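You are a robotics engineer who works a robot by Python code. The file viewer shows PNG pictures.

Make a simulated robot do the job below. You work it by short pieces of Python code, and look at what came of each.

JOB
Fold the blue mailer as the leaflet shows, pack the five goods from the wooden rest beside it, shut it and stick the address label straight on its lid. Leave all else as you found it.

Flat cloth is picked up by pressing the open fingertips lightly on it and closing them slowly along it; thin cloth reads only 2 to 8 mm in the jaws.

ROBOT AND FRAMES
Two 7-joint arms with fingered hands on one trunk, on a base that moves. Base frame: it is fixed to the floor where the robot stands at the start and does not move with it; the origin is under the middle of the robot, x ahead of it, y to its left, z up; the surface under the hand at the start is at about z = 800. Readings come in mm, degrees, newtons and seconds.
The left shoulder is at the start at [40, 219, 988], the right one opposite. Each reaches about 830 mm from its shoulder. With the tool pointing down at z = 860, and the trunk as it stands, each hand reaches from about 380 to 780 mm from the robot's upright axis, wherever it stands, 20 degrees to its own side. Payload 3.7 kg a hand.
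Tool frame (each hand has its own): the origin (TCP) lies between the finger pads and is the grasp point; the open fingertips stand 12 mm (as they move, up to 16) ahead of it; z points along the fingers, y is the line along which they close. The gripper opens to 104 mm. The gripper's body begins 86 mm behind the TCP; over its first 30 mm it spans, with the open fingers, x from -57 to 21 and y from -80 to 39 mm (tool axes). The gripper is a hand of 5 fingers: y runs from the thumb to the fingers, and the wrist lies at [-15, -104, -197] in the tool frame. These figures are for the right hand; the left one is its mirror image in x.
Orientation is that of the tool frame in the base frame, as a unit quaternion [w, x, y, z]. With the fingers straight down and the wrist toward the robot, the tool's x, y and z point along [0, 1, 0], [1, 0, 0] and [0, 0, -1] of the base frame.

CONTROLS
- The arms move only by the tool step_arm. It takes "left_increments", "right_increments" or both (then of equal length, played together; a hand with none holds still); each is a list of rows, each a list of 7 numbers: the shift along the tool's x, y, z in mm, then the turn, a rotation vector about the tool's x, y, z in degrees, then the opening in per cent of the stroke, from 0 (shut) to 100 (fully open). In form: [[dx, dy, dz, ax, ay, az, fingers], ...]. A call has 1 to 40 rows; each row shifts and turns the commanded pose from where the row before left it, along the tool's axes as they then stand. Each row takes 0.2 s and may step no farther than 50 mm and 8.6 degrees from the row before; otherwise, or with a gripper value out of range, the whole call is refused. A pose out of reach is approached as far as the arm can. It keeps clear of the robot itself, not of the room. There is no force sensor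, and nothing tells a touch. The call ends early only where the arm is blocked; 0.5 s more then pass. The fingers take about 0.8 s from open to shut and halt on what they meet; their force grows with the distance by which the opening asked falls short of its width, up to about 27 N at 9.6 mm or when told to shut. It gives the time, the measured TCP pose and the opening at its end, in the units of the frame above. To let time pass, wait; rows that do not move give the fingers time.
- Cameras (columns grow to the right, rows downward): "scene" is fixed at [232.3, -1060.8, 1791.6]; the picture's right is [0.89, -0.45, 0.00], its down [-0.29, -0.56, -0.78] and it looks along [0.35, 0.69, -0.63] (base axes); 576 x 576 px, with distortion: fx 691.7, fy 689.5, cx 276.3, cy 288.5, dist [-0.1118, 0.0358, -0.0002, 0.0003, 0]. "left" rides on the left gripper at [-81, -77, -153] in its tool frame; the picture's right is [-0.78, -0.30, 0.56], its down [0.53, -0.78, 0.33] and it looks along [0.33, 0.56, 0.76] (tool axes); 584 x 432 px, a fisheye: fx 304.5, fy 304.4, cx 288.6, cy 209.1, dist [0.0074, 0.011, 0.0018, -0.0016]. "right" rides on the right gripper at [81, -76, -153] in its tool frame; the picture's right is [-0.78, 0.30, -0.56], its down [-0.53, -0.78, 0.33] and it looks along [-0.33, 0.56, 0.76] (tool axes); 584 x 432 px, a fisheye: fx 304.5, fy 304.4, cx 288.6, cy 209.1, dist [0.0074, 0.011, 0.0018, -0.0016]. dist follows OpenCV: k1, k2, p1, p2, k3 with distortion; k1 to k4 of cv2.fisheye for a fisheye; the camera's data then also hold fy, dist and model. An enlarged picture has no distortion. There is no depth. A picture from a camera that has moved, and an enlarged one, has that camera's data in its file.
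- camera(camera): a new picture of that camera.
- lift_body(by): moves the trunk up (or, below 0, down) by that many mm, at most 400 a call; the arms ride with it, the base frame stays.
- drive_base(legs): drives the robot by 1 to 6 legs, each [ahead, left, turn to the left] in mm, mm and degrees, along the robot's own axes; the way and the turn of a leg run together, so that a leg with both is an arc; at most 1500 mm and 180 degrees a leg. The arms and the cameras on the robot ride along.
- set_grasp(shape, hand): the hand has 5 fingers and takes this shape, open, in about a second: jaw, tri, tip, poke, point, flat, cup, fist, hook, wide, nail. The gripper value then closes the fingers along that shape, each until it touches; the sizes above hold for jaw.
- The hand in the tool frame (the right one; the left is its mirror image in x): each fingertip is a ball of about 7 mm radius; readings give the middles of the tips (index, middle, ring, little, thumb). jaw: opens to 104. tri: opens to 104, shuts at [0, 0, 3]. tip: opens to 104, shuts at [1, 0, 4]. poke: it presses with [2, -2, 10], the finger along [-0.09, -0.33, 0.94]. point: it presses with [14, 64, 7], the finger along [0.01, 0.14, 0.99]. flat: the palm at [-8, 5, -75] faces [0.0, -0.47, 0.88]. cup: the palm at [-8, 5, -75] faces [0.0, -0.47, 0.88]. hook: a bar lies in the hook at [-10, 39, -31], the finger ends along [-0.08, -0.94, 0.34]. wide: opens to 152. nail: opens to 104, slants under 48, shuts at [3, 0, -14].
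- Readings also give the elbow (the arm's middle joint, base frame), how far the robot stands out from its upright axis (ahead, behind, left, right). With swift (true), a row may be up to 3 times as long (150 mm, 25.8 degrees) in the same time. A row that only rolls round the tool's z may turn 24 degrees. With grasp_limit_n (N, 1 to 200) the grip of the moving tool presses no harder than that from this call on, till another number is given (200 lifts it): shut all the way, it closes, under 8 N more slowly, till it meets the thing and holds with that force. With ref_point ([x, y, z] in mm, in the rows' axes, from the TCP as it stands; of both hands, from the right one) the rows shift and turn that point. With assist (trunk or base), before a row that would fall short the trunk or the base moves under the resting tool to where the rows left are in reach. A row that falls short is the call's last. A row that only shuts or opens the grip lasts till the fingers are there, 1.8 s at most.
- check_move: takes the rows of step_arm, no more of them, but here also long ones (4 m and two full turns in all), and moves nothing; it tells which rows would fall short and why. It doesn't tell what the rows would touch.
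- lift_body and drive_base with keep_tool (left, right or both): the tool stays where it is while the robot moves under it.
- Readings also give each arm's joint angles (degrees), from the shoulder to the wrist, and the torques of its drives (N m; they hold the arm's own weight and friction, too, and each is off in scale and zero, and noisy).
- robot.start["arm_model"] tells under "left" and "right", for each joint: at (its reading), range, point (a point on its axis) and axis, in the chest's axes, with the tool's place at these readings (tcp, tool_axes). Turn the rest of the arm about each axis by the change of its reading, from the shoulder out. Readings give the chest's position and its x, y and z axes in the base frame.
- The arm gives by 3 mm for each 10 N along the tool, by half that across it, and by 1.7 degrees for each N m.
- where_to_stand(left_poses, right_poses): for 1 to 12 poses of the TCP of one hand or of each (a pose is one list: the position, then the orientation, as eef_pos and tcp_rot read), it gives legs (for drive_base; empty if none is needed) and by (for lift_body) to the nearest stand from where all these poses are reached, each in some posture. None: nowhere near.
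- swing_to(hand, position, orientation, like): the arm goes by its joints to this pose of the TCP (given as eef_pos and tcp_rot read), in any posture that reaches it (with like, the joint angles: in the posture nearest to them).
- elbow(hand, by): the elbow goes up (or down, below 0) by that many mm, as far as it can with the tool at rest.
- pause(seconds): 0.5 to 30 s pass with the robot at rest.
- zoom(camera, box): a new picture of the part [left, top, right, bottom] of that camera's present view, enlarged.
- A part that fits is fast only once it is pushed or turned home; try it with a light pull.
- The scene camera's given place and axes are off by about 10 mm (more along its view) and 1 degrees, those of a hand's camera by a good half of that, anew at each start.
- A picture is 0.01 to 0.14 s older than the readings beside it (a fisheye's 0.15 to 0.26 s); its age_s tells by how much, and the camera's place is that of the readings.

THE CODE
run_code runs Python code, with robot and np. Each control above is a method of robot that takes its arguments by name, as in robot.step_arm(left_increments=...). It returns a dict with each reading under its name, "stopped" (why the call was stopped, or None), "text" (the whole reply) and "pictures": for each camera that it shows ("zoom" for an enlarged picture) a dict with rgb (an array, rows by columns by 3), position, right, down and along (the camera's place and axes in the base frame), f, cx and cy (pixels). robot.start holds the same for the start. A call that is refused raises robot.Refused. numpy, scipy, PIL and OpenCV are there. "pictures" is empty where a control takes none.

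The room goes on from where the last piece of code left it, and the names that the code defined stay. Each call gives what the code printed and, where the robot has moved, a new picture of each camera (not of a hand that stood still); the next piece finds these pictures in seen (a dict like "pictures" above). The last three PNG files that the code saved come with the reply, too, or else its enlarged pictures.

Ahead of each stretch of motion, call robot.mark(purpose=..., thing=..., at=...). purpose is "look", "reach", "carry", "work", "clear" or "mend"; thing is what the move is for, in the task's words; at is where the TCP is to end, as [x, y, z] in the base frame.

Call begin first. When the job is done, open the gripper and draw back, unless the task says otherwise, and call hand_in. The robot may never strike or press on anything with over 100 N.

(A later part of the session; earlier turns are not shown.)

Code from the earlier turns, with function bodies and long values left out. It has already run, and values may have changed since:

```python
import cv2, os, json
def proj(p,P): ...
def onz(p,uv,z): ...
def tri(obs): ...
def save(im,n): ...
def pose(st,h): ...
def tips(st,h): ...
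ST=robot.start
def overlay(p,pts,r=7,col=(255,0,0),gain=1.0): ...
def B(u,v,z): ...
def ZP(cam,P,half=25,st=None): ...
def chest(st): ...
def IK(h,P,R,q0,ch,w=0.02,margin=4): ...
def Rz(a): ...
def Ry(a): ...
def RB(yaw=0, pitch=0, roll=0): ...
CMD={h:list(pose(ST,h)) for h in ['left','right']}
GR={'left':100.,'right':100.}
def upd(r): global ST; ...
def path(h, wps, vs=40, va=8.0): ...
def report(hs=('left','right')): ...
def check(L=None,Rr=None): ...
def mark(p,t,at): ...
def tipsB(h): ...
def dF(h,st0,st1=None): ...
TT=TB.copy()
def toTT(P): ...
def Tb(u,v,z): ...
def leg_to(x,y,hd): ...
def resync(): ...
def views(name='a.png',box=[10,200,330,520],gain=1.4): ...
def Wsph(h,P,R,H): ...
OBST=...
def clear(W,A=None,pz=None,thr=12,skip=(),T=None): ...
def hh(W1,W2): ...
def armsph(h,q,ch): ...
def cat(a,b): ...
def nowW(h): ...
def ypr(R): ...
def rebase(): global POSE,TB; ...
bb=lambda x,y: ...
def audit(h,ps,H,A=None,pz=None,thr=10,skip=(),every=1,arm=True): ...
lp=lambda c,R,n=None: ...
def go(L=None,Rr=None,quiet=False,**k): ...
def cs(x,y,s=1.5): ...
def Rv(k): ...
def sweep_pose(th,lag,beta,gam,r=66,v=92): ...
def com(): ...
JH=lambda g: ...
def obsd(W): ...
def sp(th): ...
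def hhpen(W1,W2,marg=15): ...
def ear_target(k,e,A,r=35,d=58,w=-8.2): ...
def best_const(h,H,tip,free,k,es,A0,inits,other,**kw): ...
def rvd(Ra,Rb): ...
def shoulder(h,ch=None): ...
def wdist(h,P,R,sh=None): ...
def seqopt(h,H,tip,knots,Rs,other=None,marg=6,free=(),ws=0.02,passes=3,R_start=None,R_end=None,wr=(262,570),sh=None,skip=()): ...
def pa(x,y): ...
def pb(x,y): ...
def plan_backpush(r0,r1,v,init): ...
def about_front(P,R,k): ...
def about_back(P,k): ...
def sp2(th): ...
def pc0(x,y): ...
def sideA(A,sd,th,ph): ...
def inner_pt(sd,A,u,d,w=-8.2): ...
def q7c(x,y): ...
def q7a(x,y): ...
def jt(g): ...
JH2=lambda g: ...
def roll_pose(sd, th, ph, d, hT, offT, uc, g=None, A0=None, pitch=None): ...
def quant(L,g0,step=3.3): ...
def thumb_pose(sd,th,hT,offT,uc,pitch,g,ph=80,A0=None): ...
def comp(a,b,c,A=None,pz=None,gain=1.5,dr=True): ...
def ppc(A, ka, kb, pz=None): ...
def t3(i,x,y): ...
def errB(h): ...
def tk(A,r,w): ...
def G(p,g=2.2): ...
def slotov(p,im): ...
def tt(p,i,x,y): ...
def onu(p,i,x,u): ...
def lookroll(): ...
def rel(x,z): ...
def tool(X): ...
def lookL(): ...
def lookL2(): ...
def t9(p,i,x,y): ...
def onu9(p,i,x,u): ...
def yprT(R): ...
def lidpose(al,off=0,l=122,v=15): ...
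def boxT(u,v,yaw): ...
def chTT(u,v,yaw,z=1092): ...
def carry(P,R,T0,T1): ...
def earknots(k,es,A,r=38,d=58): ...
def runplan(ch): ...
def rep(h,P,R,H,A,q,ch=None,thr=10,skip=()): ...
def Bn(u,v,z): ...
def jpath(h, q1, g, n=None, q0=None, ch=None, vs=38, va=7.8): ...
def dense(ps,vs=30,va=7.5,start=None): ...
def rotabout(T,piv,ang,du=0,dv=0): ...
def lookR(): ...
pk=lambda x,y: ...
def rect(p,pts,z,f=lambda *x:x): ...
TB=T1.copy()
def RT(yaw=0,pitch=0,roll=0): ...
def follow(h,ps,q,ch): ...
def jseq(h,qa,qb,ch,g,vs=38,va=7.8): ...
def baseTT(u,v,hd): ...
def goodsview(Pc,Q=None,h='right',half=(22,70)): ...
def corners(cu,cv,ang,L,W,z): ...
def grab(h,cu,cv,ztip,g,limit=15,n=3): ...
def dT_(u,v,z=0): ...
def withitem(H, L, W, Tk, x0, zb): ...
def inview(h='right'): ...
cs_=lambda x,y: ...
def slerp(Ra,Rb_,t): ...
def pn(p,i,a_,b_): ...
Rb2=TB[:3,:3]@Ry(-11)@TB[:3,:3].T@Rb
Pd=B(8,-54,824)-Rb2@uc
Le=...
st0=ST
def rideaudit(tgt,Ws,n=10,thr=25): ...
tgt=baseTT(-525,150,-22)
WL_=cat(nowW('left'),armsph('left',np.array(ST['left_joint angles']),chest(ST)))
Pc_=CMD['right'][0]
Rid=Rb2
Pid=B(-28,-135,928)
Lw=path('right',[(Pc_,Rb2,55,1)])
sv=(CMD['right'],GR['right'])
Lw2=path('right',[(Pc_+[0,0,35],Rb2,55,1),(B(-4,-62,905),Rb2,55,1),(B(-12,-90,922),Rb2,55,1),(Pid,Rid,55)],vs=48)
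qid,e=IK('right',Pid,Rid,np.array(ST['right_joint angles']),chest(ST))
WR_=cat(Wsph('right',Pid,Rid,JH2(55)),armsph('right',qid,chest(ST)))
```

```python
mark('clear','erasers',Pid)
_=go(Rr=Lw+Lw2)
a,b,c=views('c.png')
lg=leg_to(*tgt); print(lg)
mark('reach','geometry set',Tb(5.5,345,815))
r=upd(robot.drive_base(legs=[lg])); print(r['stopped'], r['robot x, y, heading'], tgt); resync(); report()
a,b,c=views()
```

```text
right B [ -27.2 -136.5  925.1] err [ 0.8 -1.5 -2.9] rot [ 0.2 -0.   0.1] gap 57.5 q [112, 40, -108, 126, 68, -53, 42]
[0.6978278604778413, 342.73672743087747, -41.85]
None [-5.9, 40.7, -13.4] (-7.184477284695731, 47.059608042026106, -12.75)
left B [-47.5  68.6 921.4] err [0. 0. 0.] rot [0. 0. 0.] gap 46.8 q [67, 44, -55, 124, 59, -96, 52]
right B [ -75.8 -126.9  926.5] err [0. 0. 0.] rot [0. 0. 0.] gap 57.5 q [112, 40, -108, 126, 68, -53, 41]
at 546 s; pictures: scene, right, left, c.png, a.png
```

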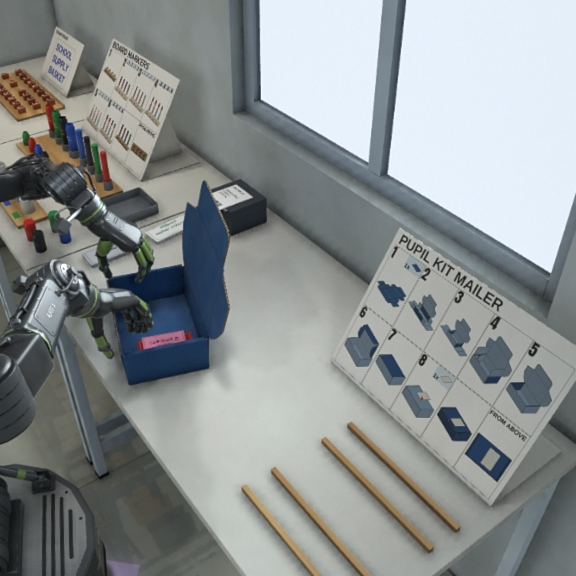

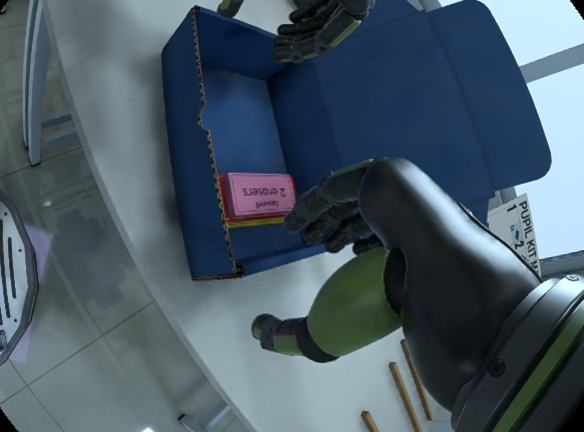

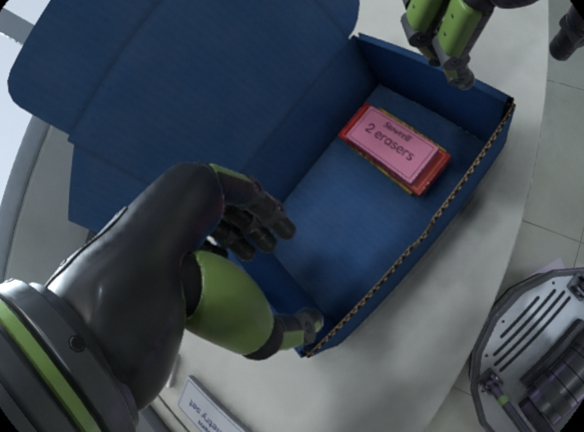

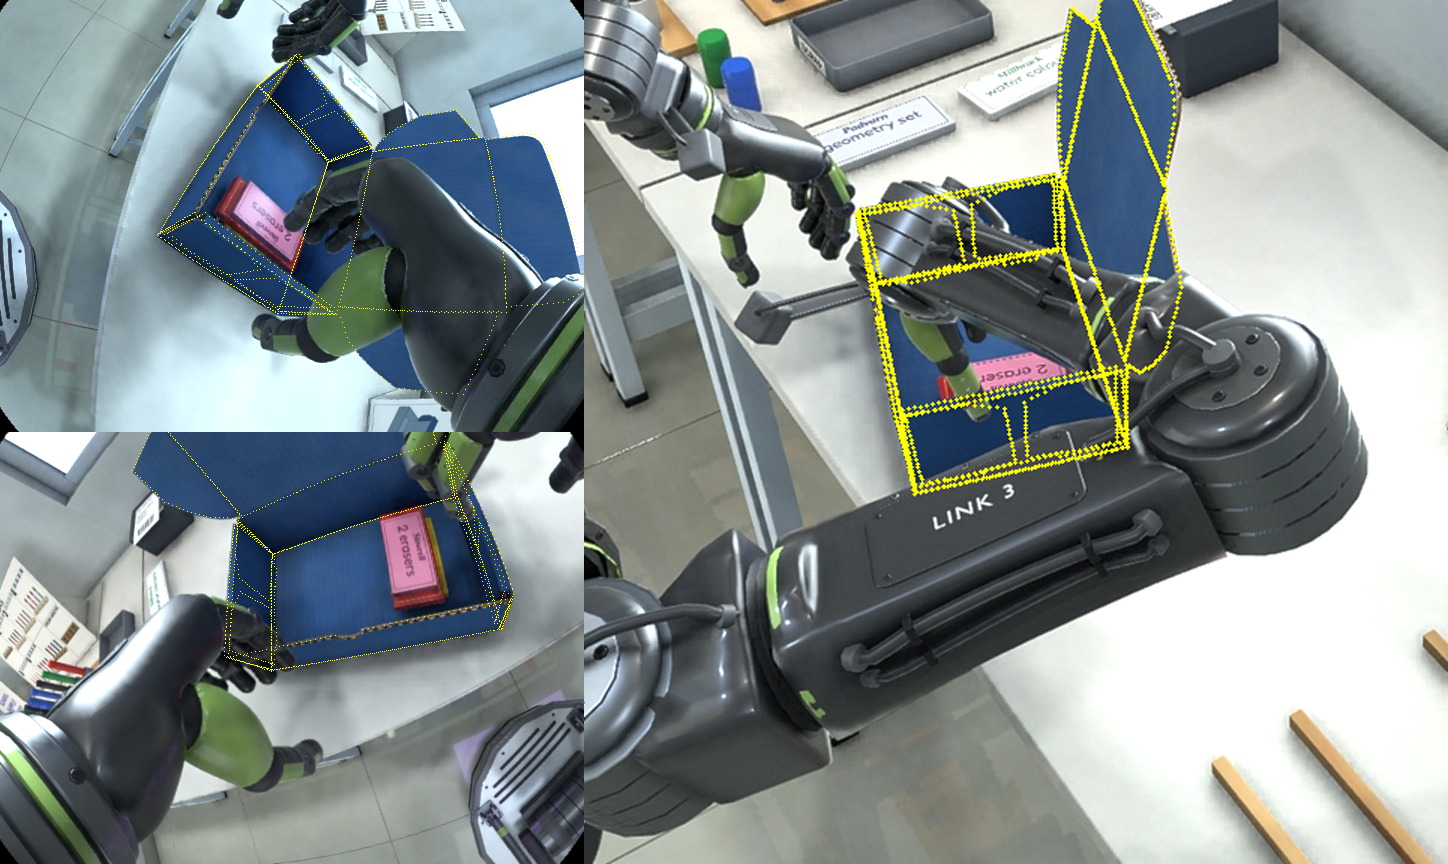

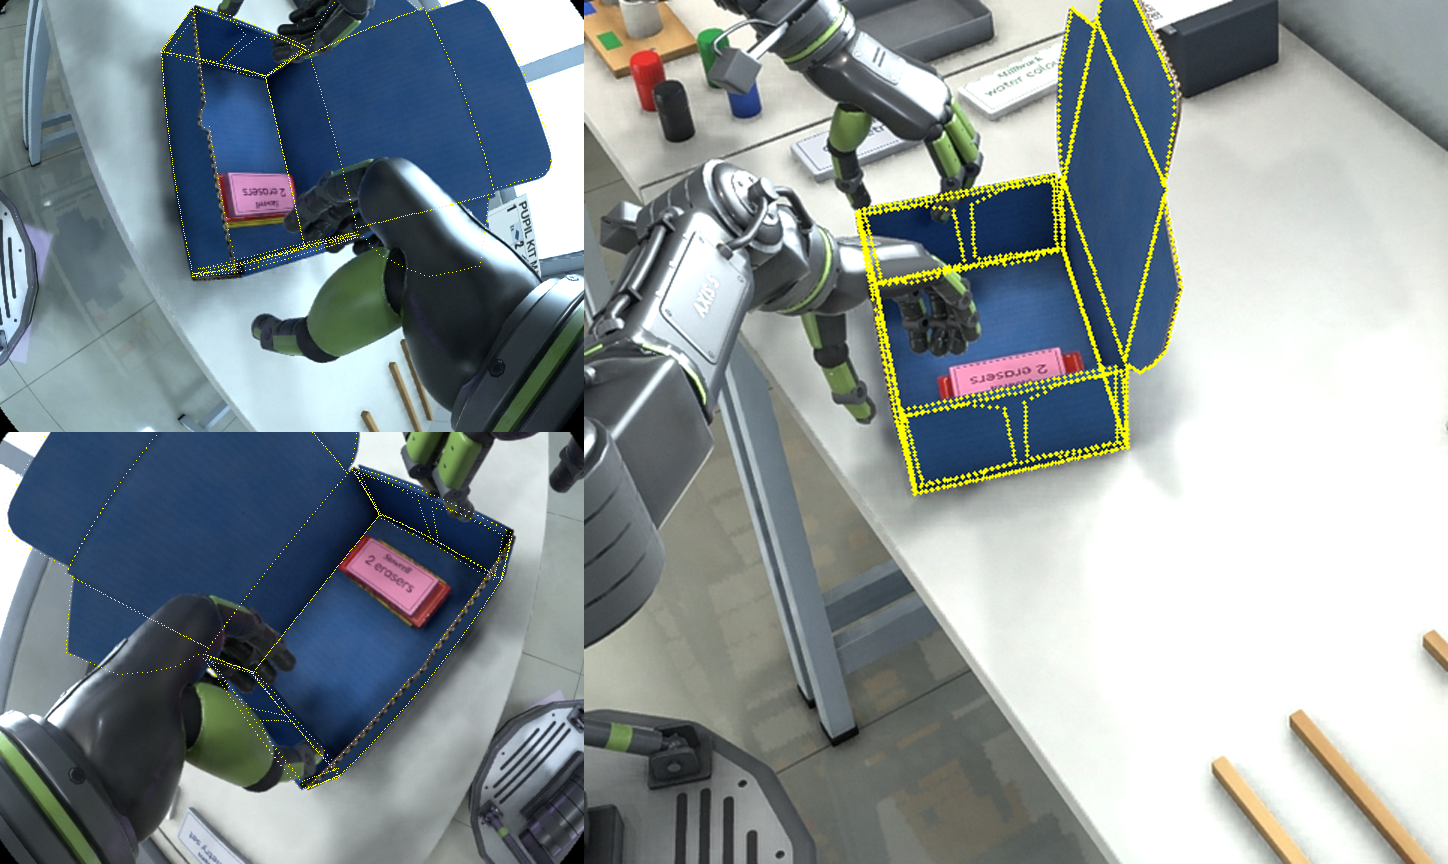

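```python
qL=np.array(ST['left_joint angles']); ch=chest(ST); print(toTT(ch[0]), toTT(shoulder('left')))
WRn=cat(nowW('right'),armsph('right',np.array(ST['right_joint angles']),ch))
def rep2(h,P,R,H,q,A=None,other=None,ch=None,thr=14,skip=()):
    ch=ch or chest(ST); q,e=IK(h,P,R,q,ch); W=cat(Wsph(h,P,R,H),armsph(h,q,ch))
    print(ypr(R),'ik',round(e),np.round(q).astype(int).tolist(),round(wdist(h,P,R,shoulder(h,ch))),clear(W,A,thr=thr,skip=skip),hh(W,other) if other else ''); return q
for nm,P,R in [('geo',Tb(0.5,345,812),RT(-90)),('wat',Tb(161.5,344,812),RT(-84)),('wat tilt',Tb(161.5,344,812),TT[:3,:3]@Rz(6)@Ry(-10)@TT[:3,:3].T@RT(-90)),('box',B(-1,47,814),RB(-90)),('box up',B(-1,47,912),RB(-90))]:
    print(nm,end=' '); rep2('left',P,R,JH2(70),qL,other=WRn,skip=('table','floor'))
s=ZP('scene',Tb(86,345,812),50)
Qg=corners(5.5,345,0,135,54,812.5); Qw=corners(166.5,344,6,130,54,812.5)
im=overlay(s,tips(ST,'left'),gain=1.0)
for x in Qg+Qw: uv=proj(s,x); cv2.circle(im,(int(round(uv[0])),int(round(uv[1]))),2,(0,255,0),1)
save(cv2.resize(im,(1200,1200),interpolation=cv2.INTER_CUBIC),'b.png')
```

```text
[-523.7  142.6 1093.4] [-404.1  329.2 1094.4]
geo [-71, 0, 0] ik 0 [34, 79, -42, 94, 114, -65, -65] 445 [('geometry', 'index3', 5.5)] (281.1, 'upper', 'cam')
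wat [-65, 0, 0] ik 0 [61, 46, -32, 39, 87, -88, -79] 588 [('water', 'thumb2', -3.1)] (281.1, 'upper', 'cam')
wat tilt [-65, 0, 10] ik 0 [50, 52, -29, 57, 88, -78, -76] 555 [('water', 'thumb2', -3.1)] (281.1, 'upper', 'cam')
box [-90, 0, 0] ik 0 [52, 35, -47, 90, 85, -80, -46] 460 [] (109.9, 'palm', 'index2')
box up [-90, 0, 0] ik 0 [61, 33, -42, 92, 89, -91, -38] 453 [] (94.1, 'index1', 'index1')
at 546 s; pictures: b.png
```

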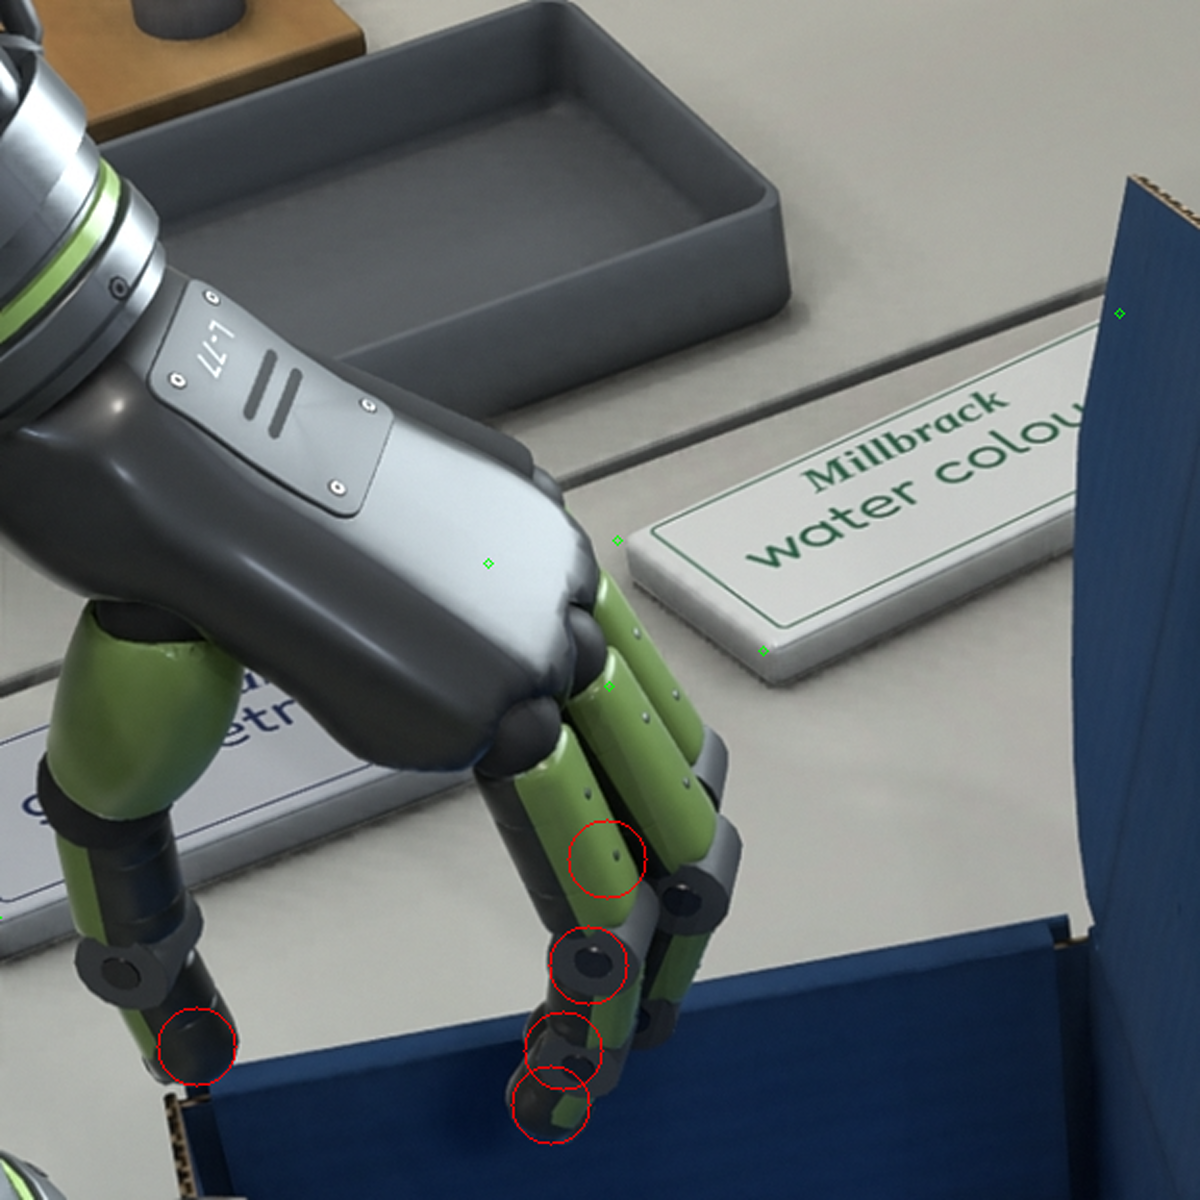

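```python
Rg=RT(-90); Rl=CMD['left'][1]
Lg=quant(path('left',[(B(-50,160,915),slerp(Rl,Rg,.4),55),(Tb(-2,325,870),Rg,72),(Tb(0.5,345,842),Rg,72)],vs=42),GR['left'])
audit('left',Lg,JH2,thr=16)
mark('reach','geometry set',Tb(0.5,345,812))
_=go(L=Lg)
s,r_=goodsview(Tb(5.5,345,812),Qg,h='left',half=(28,85))
```

```text
0 ik 0 [64, 51, -52, 125, 63, -88, 41] []
1 ik 0 [60, 59, -49, 124, 70, -81, 28] []
2 ik 0 [57, 65, -46, 122, 78, -75, 15] []
3 ik 0 [53, 72, -44, 118, 87, -69, -3] []
4 ik 0 [49, 76, -43, 113, 97, -66, -21] []
5 ik 0 [46, 79, -42, 106, 106, -67, -40] []
6 ik 0 [43, 80, -42, 98, 113, -71, -57] []
7 ik 0 [39, 81, -43, 96, 115, -68, -63] []
left B [-58.4 323.7 841.7] err [ 0.9  2.4 -0.3] rot [-0.1 -0.  -0.2] gap 73.9 q [39, 81, -42, 96, 115, -69, -63]
at 549 s; pictures: scene, left, b.png
```

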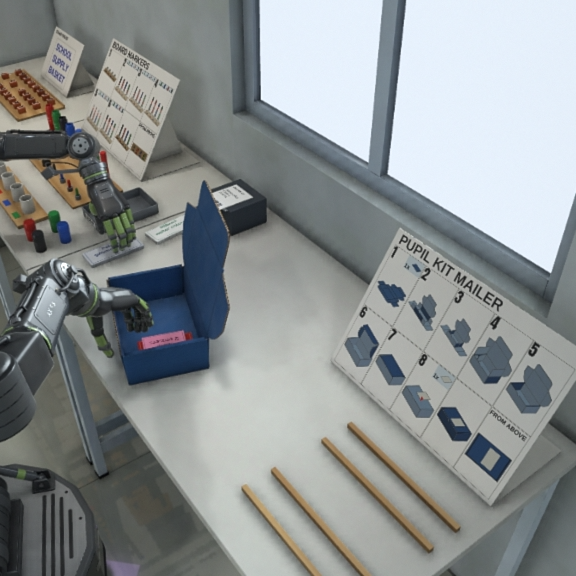

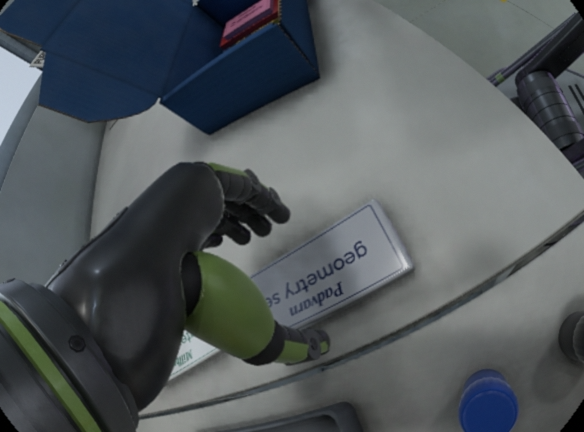

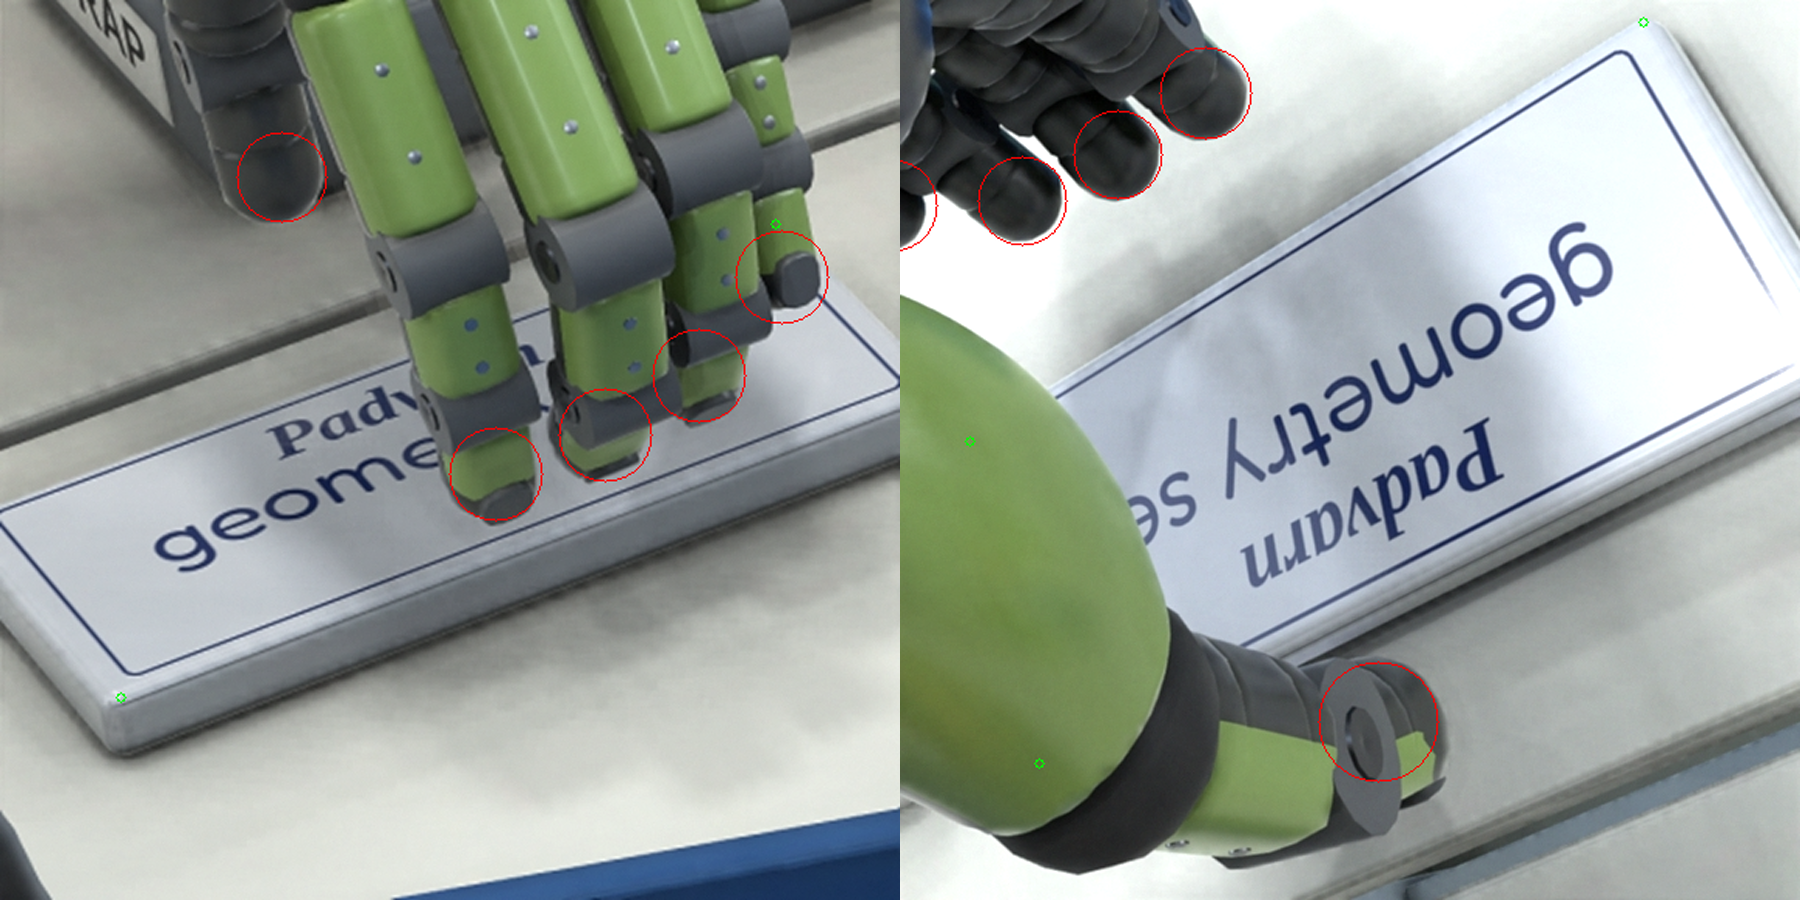

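```python
Rg2=TT[:3,:3]@Ry(3)@TT[:3,:3].T@Rg
P_,R_=pose(ST,'left'); err=P_-CMD['left'][0]
tp=np.array(ST['left_fingertips'])@Rg2.T; print(tp[:,2].round(1))
Pn=Tb(1.5,344,808.3-tp[[0,1,4],2].mean())-err*[1,1,0.5]
st0=ST
_=go(L=path('left',[(Pn+[0,0,10],Rg2,72,1),(Pn,Rg2,72,1)]))
print(toTT(tips(ST,'left')).round(1).tolist(), dF('left',st0))
```

```text
[-3.5 -4.8 -1.4 11.6 -2.9]
left B [-59.1 320.9 813.2] err [-0.2  2.5  1. ] rot [ 0.1  0.1 -0.3] gap 73.9 q [38, 77, -43, 92, 114, -69, -63]
[[-6.2, 300.3, 809.6], [11.5, 300.3, 808.3], [27.9, 300.5, 811.6], [42.7, 297.2, 824.6], [0.9, 389.5, 810.4]] [ 0.1  0.3 -0.4]
at 550 s; pictures: scene, left
```

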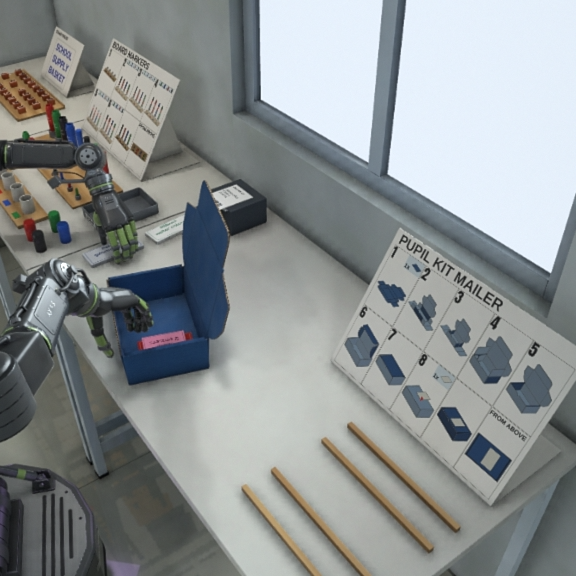

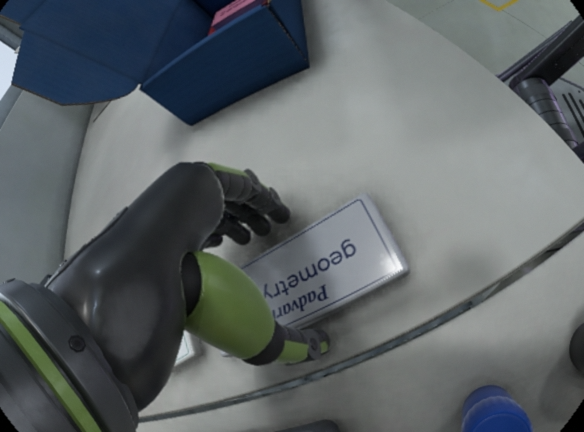

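```python
st0=ST
Pn=Pn+[0,0,-2.4]
_=go(L=path('left',[(Pn,Rg2,72,1),(Pn,Rg2,0,1),(Pn,Rg2,0,1)]),grasp_limit_n=15)
zt=tips(ST,'left')[:,2]; print(zt, dF('left',st0), np.round(ST['left_fingertips'],1).tolist()); Pgrasp=pose(ST,'left')
mark('carry','geometry set',B(0,47,814))
_=go(L=path('left',[(Pn+[0,0,10],Rg2,0,1),(Tb(-2,338,845),Rg2,0,1)]))
print(np.round(ST['left_fingertips'],1).tolist())
s,r_=goodsview(pose(ST,'left')[0],h='left',half=(32,95))
```

```text
left B [-58.2 318.9 812.1] err [0.7 0.6 2.3] rot [-0.1 -0.  -0.2] gap 56.2 q [37, 77, -43, 92, 114, -69, -64]
[808.6 808.3 810.8 821.1 809.3] [-0.7  0.4 -1.7] [[-5.1, 32.8, 3.8], [10.2, 32.2, 3.3], [28.5, 33.3, -0.1], [43.3, 22.0, -11.2], [0.1, -39.7, 2.7]]
left B [-58.8 315.1 847.6] err [0.6 1.2 2.6] rot [-0.1  0.1 -0.2] gap 49.0 q [40, 78, -41, 95, 114, -72, -59]
[[-6.2, 31.2, 3.3], [10.1, 31.3, 4.3], [27.2, 30.4, 0.2], [43.8, 26.4, -12.9], [0.6, -36.3, 3.2]]
at 553 s; pictures: scene, left, b.png
```

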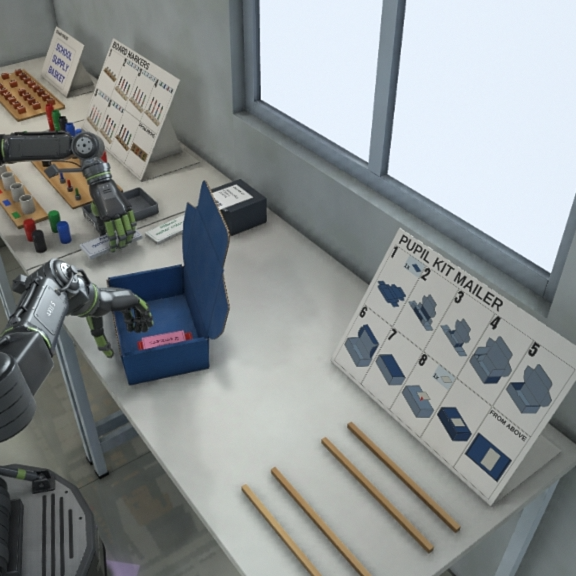

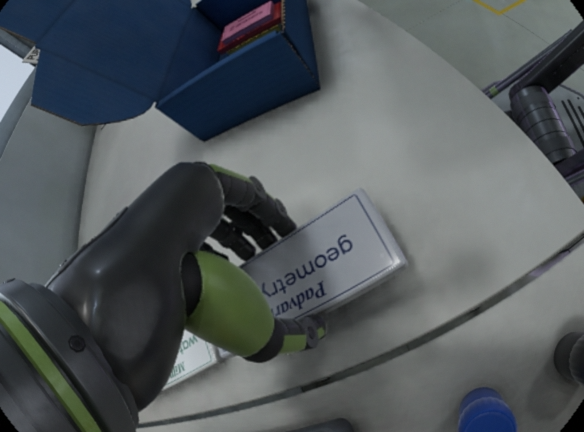

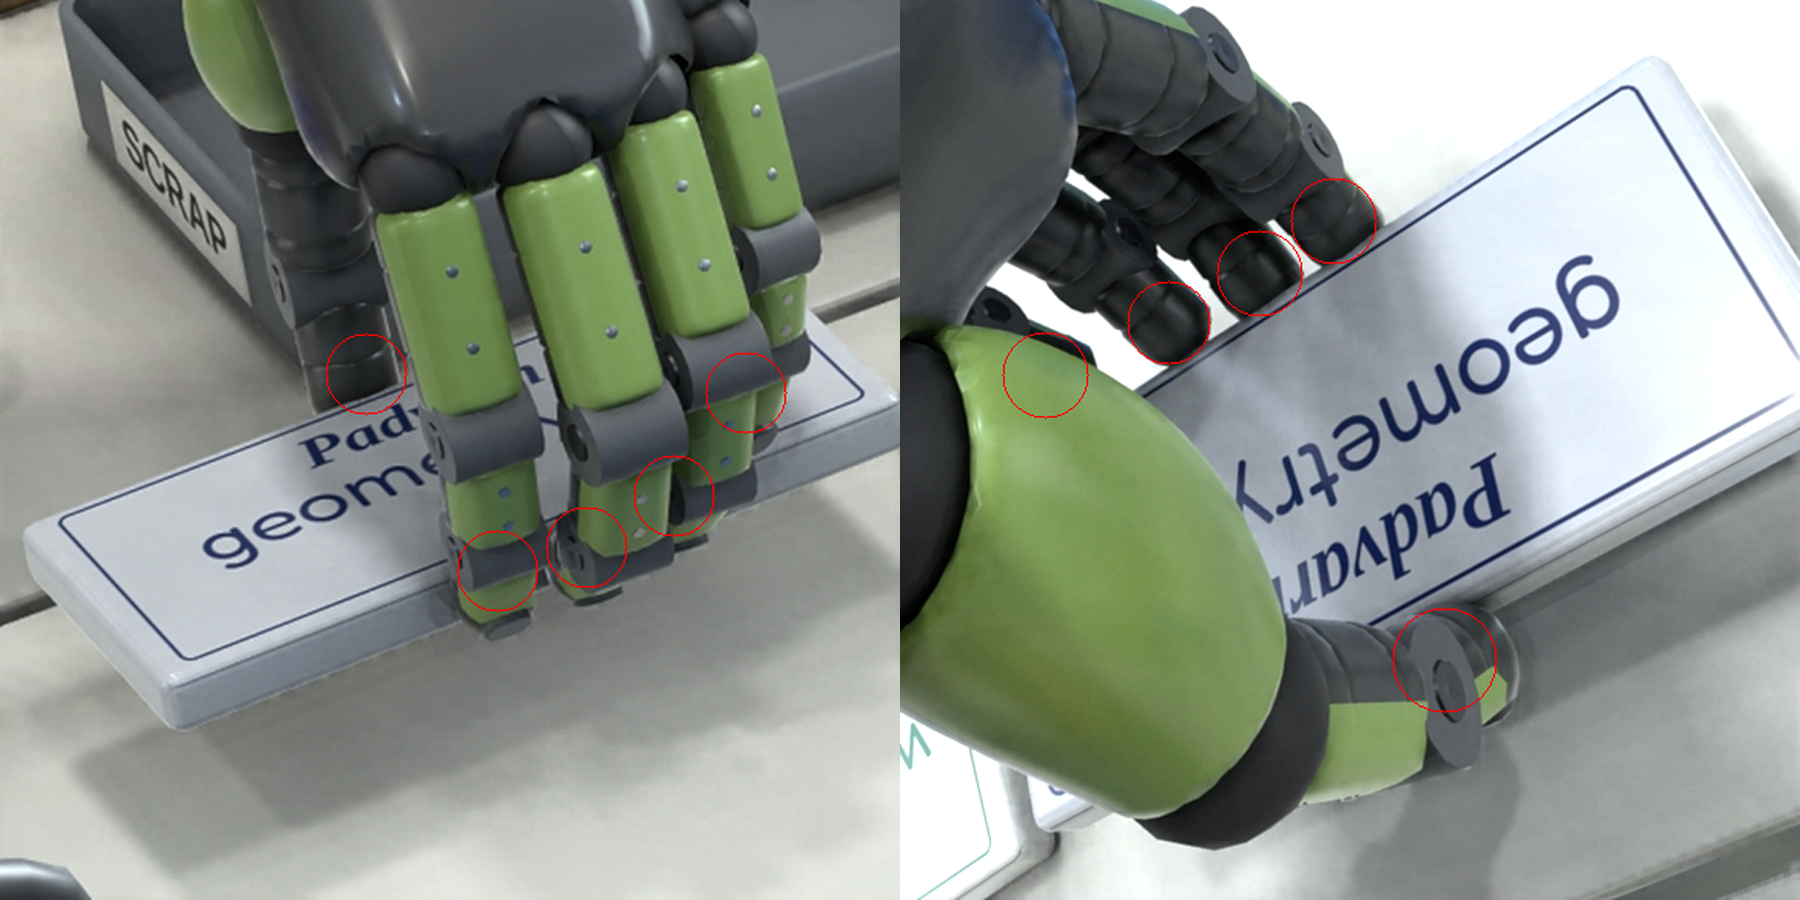

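```python
P_,R_=pose(ST,'left')
for sa,ra in [((187,660),(1628,87)),((58,523),(1812,388))]:
    X,e=tri([(s,t9(s,0,*sa)),(r_,t9(r_,1,*ra))]); print((X-P_)@R_, np.round(e,1), toTT(X))
N=[pn(s,0,(195,658),(445,562)),pn(s,0,(68,514),(385,400)),pn(s,0,(185,727),(455,618)),pn(r_,1,(1620,88),(1142,398)),pn(r_,1,(1790,400),(1372,622))]
u_,s_,vt=np.linalg.svd(np.array(N)); d=vt[-1]*np.sign(vt[-1]@TT[:3,0]); print((d@TT[:3,:3]).round(3).tolist(), s_.round(3).tolist())
X1,e=tri([(s,t9(s,0,187,660)),(r_,t9(r_,1,1628,87))]); z1=X1[2]
print(toTT(onz(s,[t9(s,0,*x) for x in [(187,660),(58,523),(864,392)]],z1)))
```

```text
[-58.1  24.2   6.2] [1.3 1.3] [-59.5 315.  844.6]
[-59.6 -26.2   6.9] [1.3 1.3] [-60.8 365.4 843.9]
[1.0, 0.025, -0.007] [1.805, 1.32, 0.02]
[[-60.9 314.9 844.6]
 [-62.4 364.5 844.6]
 [ 67.6 319.2 844.6]]
at 553 s; pictures: none, as the robot has not moved
```

```python
Rgb=TB[:3,:3]@Rz(-1.7)@TT[:3,:3].T@Rg2
Hg=withitem(JH2(49),135,54,12,-4,14)
Pd=B(-0.5,44.5,815)
Lg2=path('left',[(B(-45,250,893),slerp(Rg2,Rgb,.3),0),(B(-30,165,916),slerp(Rg2,Rgb,.7),0),(B(-4,60,916),Rgb,0),(Pd+[0,0,90],Rgb,0)],vs=38)
audit('left',Lg2+[(Pd+[0,0,50],Rgb,0),(Pd+[0,0,10],Rgb,0)],Hg,thr=16,skip=('geometry',))
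print(hh(Wsph('left',Pd+[0,0,90],Rgb,Hg),WRn))
mark('carry','geometry set',Pd)
_=go(L=Lg2)
a,b,c=views()
```

```text
0 ik 0 [44, 75, -41, 96, 112, -75, -56] []
1 ik 0 [48, 72, -41, 97, 110, -78, -52] []
2 ik 0 [51, 69, -41, 98, 109, -82, -49] []
3 ik 0 [55, 64, -43, 98, 107, -84, -47] []
4 ik 0 [58, 60, -44, 98, 105, -85, -45] []
5 ik 0 [61, 55, -45, 97, 104, -87, -43] []
6 ik 0 [63, 49, -47, 95, 102, -87, -41] []
7 ik 0 [65, 43, -50, 93, 100, -87, -40] [('sL', 'item', 15.7), ('iL', 'item', 15.7)]
8 ik 0 [67, 38, -52, 89, 98, -87, -40] []
9 ik 0 [67, 35, -53, 88, 96, -86, -40] [('back', 'item', 15.7), ('lid', 'item', 14.4)]
10 ik 0 [63, 36, -54, 88, 94, -82, -43] [('front', 'item', 15.0), ('back', 'item', 9.9)]
11 ik 0 [59, 36, -55, 87, 92, -79, -46] [('floor', 'item', 4.1), ('front', 'item', 13.2), ('back', 'item', 7.2), ('table', 'item', 6.1)]
(96.1, 'index1', 'index1')
left B [  1.5  46.4 904.8] err [ 2.   1.9 -0.2] rot [-0.1  0.1  0.1] gap 49.0 q [67, 36, -53, 88, 97, -86, -40]
at 556 s; pictures: scene, left, a.png
```

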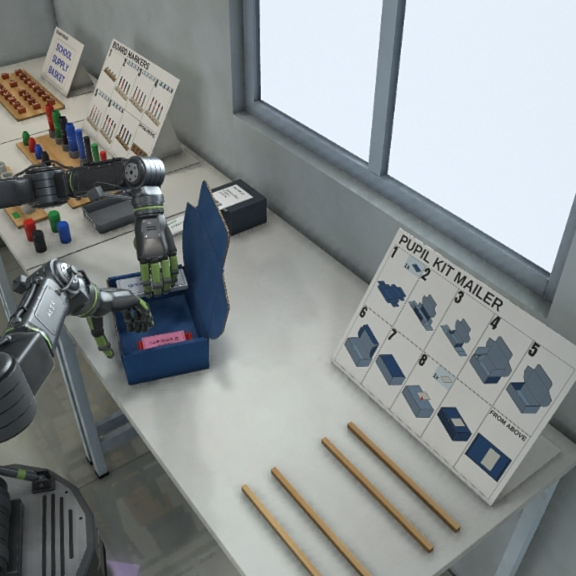

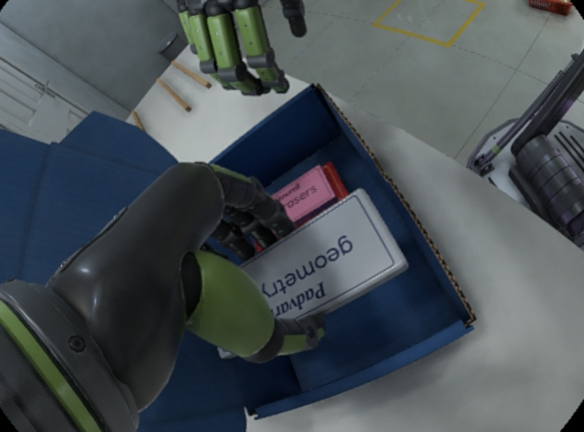

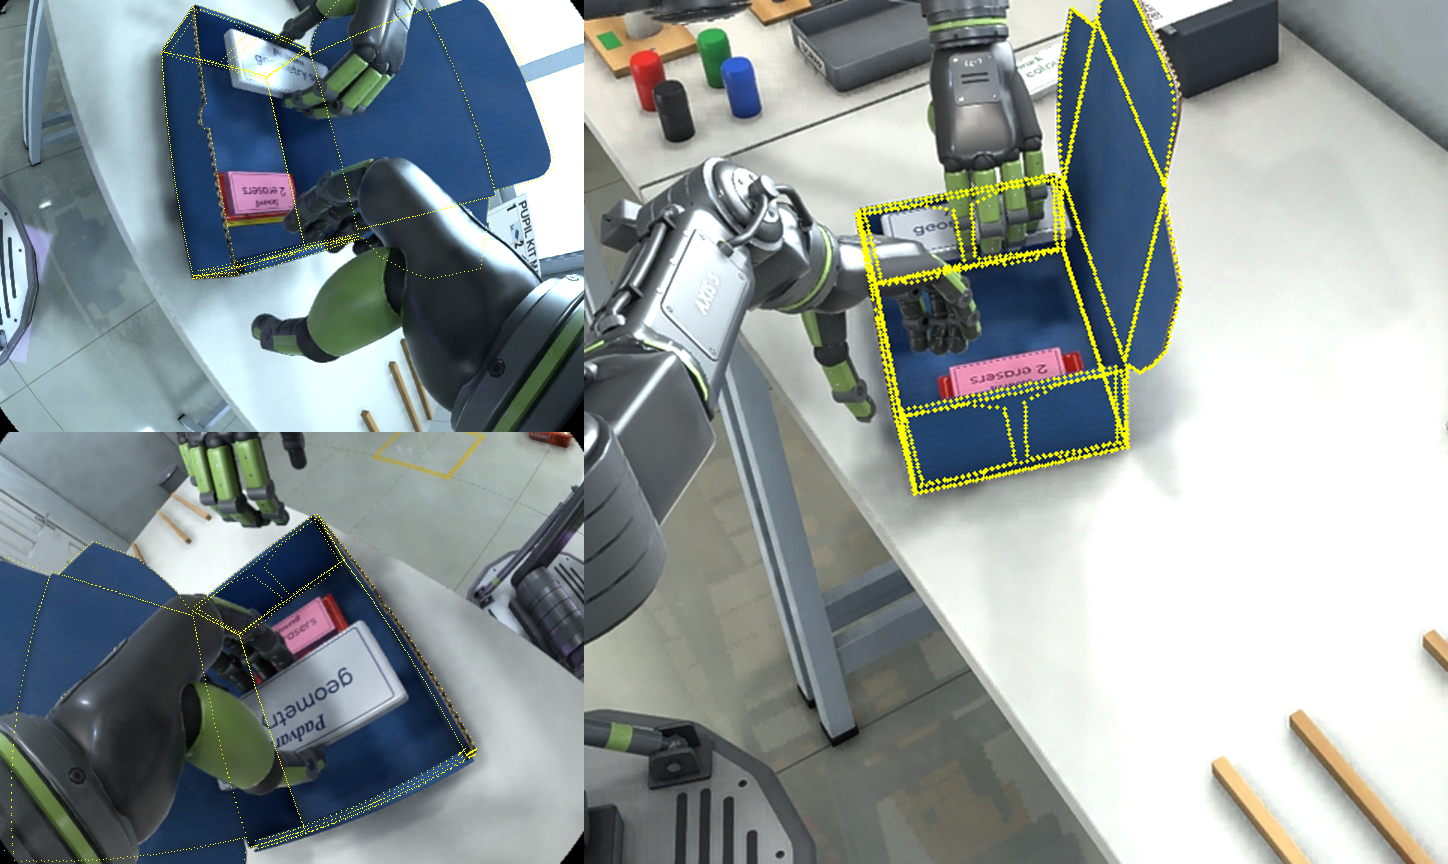

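```python
Pd=B(-2,44,815)
_=go(L=path('left',[(Pd+[0,0,50],Rgb,0,1),(Pd+[0,0,16],Rgb,0,1),(Pd+[0,0,5],Rgb,0,1)]))
st0=ST
_=go(L=path('left',[(Pd+[0,0,-1.5],Rgb,0,1)]))
print(tipsB('left').round(1).tolist(), dF('left',st0))
s,r_=goodsview(B(0,47,810),h='left',half=(32,110))
```

```text
left B [ -0.4  45.9 819.6] err [ 1.6  1.9 -0.4] rot [-0.1  0.2  0.1] gap 49.7 q [58, 36, -55, 87, 92, -79, -46]
left B [ -0.1  44.8 816. ] err [1.9 0.8 2.5] rot [-0.3 -0.   0. ] gap 49.8 q [58, 36, -55, 87, 92, -78, -47]
[[-7.4, 13.8, 813.2], [9.2, 13.3, 811.7], [26.0, 13.0, 815.0], [43.5, 17.2, 826.7], [2.1, 81.7, 812.8]] [-0.4 -0.7 -3.2]
at 557 s; pictures: scene, left, b.png
```

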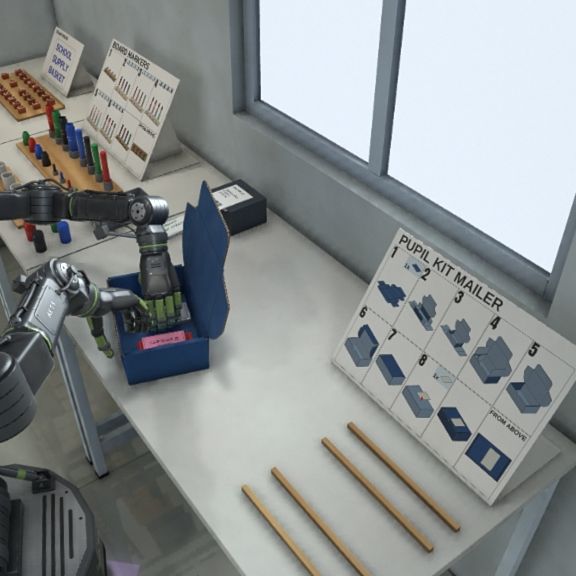

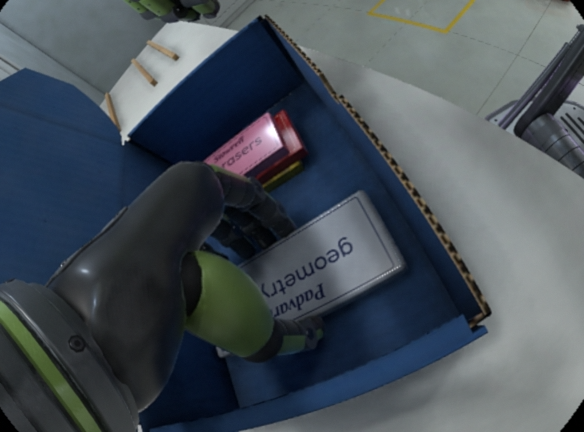

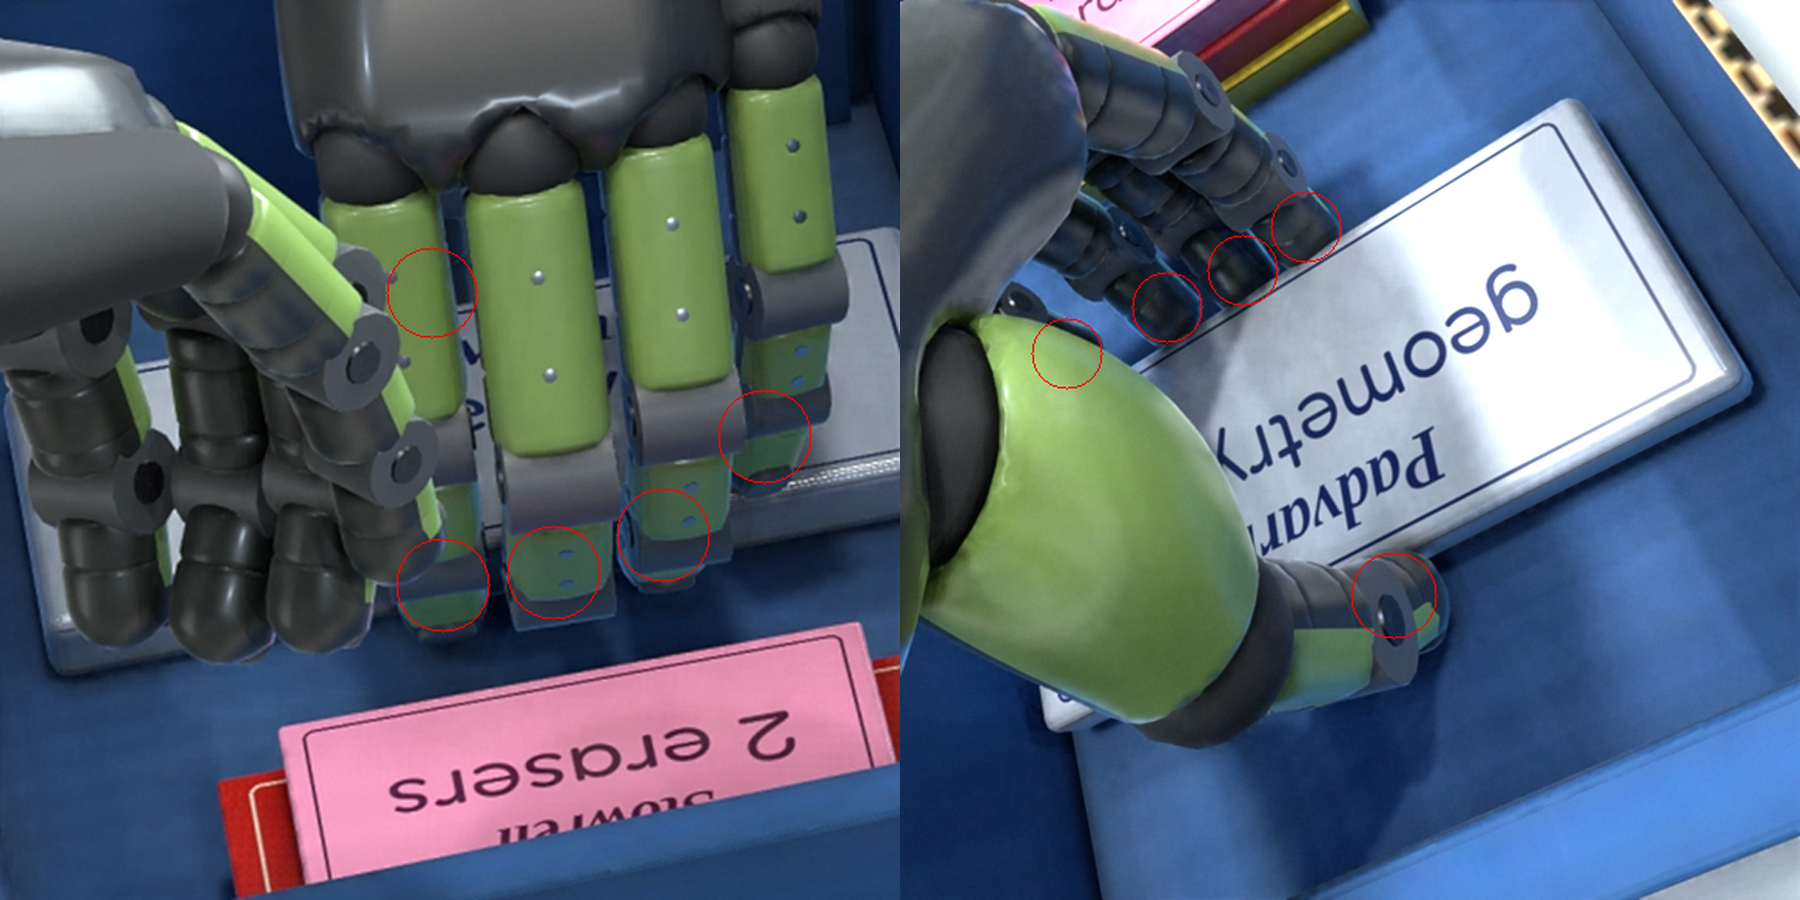

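```python
OBST.pop('geometry',None)
Pc_=CMD['left'][0]; Rw=RT(-84)
Lr=path('left',[(Pc_+[0,0,1],Rgb,66,1)])
sv=(CMD['left'],GR['left']); GR['left']=66.
Lw=path('left',[(Pc_+[0,0,48],Rgb,66,1),(B(-4,50,903),Rgb,66,1),(B(-10,85,914),Rgb,66,1),(B(-12,190,910),slerp(Rgb,Rw,.4),66),(B(20,290,880),slerp(Rgb,Rw,.8),72),(Tb(150,343,848),Rw,72),(Tb(161,343.5,838),Rw,72)],vs=45)
CMD['left'],GR['left']=sv
Lw=quant(Lw,66)
audit('left',Lw+[(Tb(161,343.5,812),Rw,72)],JH2,thr=16)
check(L=Lr+Lw+[(Tb(161,343.5,810),Rw,72)])
```

```text
0 ik 0 [62, 36, -53, 89, 94, -82, -43] []
1 ik 0 [66, 37, -52, 90, 97, -86, -40] []
2 ik 0 [66, 41, -50, 91, 99, -88, -42] []
3 ik 0 [64, 47, -48, 93, 100, -87, -42] []
4 ik 0 [62, 52, -46, 94, 101, -86, -43] [('sL', 'middleT', 14.6), ('iL', 'middleT', 14.6)]
5 ik 0 [60, 57, -44, 94, 103, -85, -45] []
6 ik 0 [58, 60, -44, 91, 103, -84, -48] []
7 ik 0 [56, 62, -43, 87, 103, -83, -51] []
8 ik 0 [55, 63, -43, 82, 103, -82, -55] []
9 ik 0 [57, 61, -43, 73, 102, -83, -60] []
10 ik 0 [60, 57, -44, 63, 100, -84, -65] []
11 ik 0 [64, 53, -45, 50, 98, -86, -72] []
12 ik 0 [66, 50, -45, 43, 97, -86, -76] [('water', 'middleT', 13.2)]
13 ik 0 [63, 49, -45, 41, 97, -84, -78] [('water', 'thumb2', -2.6), ('table', 'middleT', -2.5)]
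every row is in reach
left fingertips at the last pose, as now bent (base frame): [[642.0, 318.0, 806.0], [658.0, 322.0, 806.0], [674.0, 327.0, 810.0], [689.0, 335.0, 822.0], [631.0, 385.0, 807.0]]
at 557 s; pictures: scene
```

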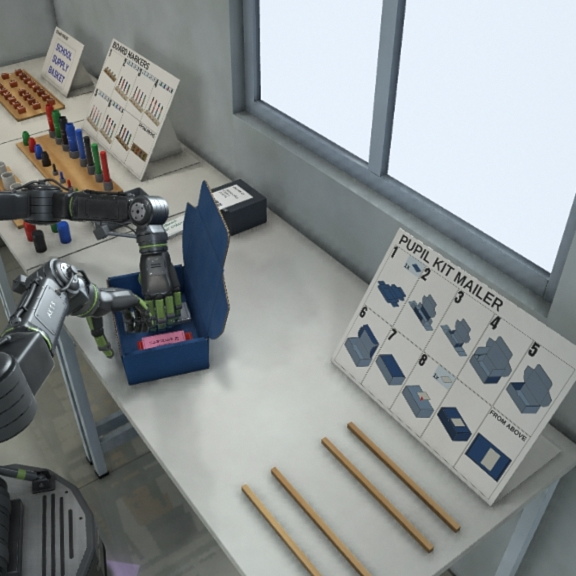

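```python
mark('clear','geometry set',B(-4,50,903))
_=go(L=Lr+Lw[:2],quiet=True)
mark('reach','water colours',Tb(161,343.5,812))
_=go(L=Lw[2:])
s,r_=goodsview(Tb(166,344,812),Qw,h='left',half=(30,95))
print(toTT(tips(ST,'left')).round(1).tolist())
```

```text
left B [ 93.7 373.2 838. ] err [ 0.4  2.1 -0. ] rot [-0.1  0.1 -0.1] gap 76.0 q [66, 50, -44, 43, 96, -87, -76]
[[161.2, 300.4, 834.0], [177.5, 303.7, 834.8], [193.3, 304.5, 837.6], [209.3, 304.1, 851.7], [157.7, 389.4, 834.8]]
at 562 s; pictures: scene, left, b.png
```

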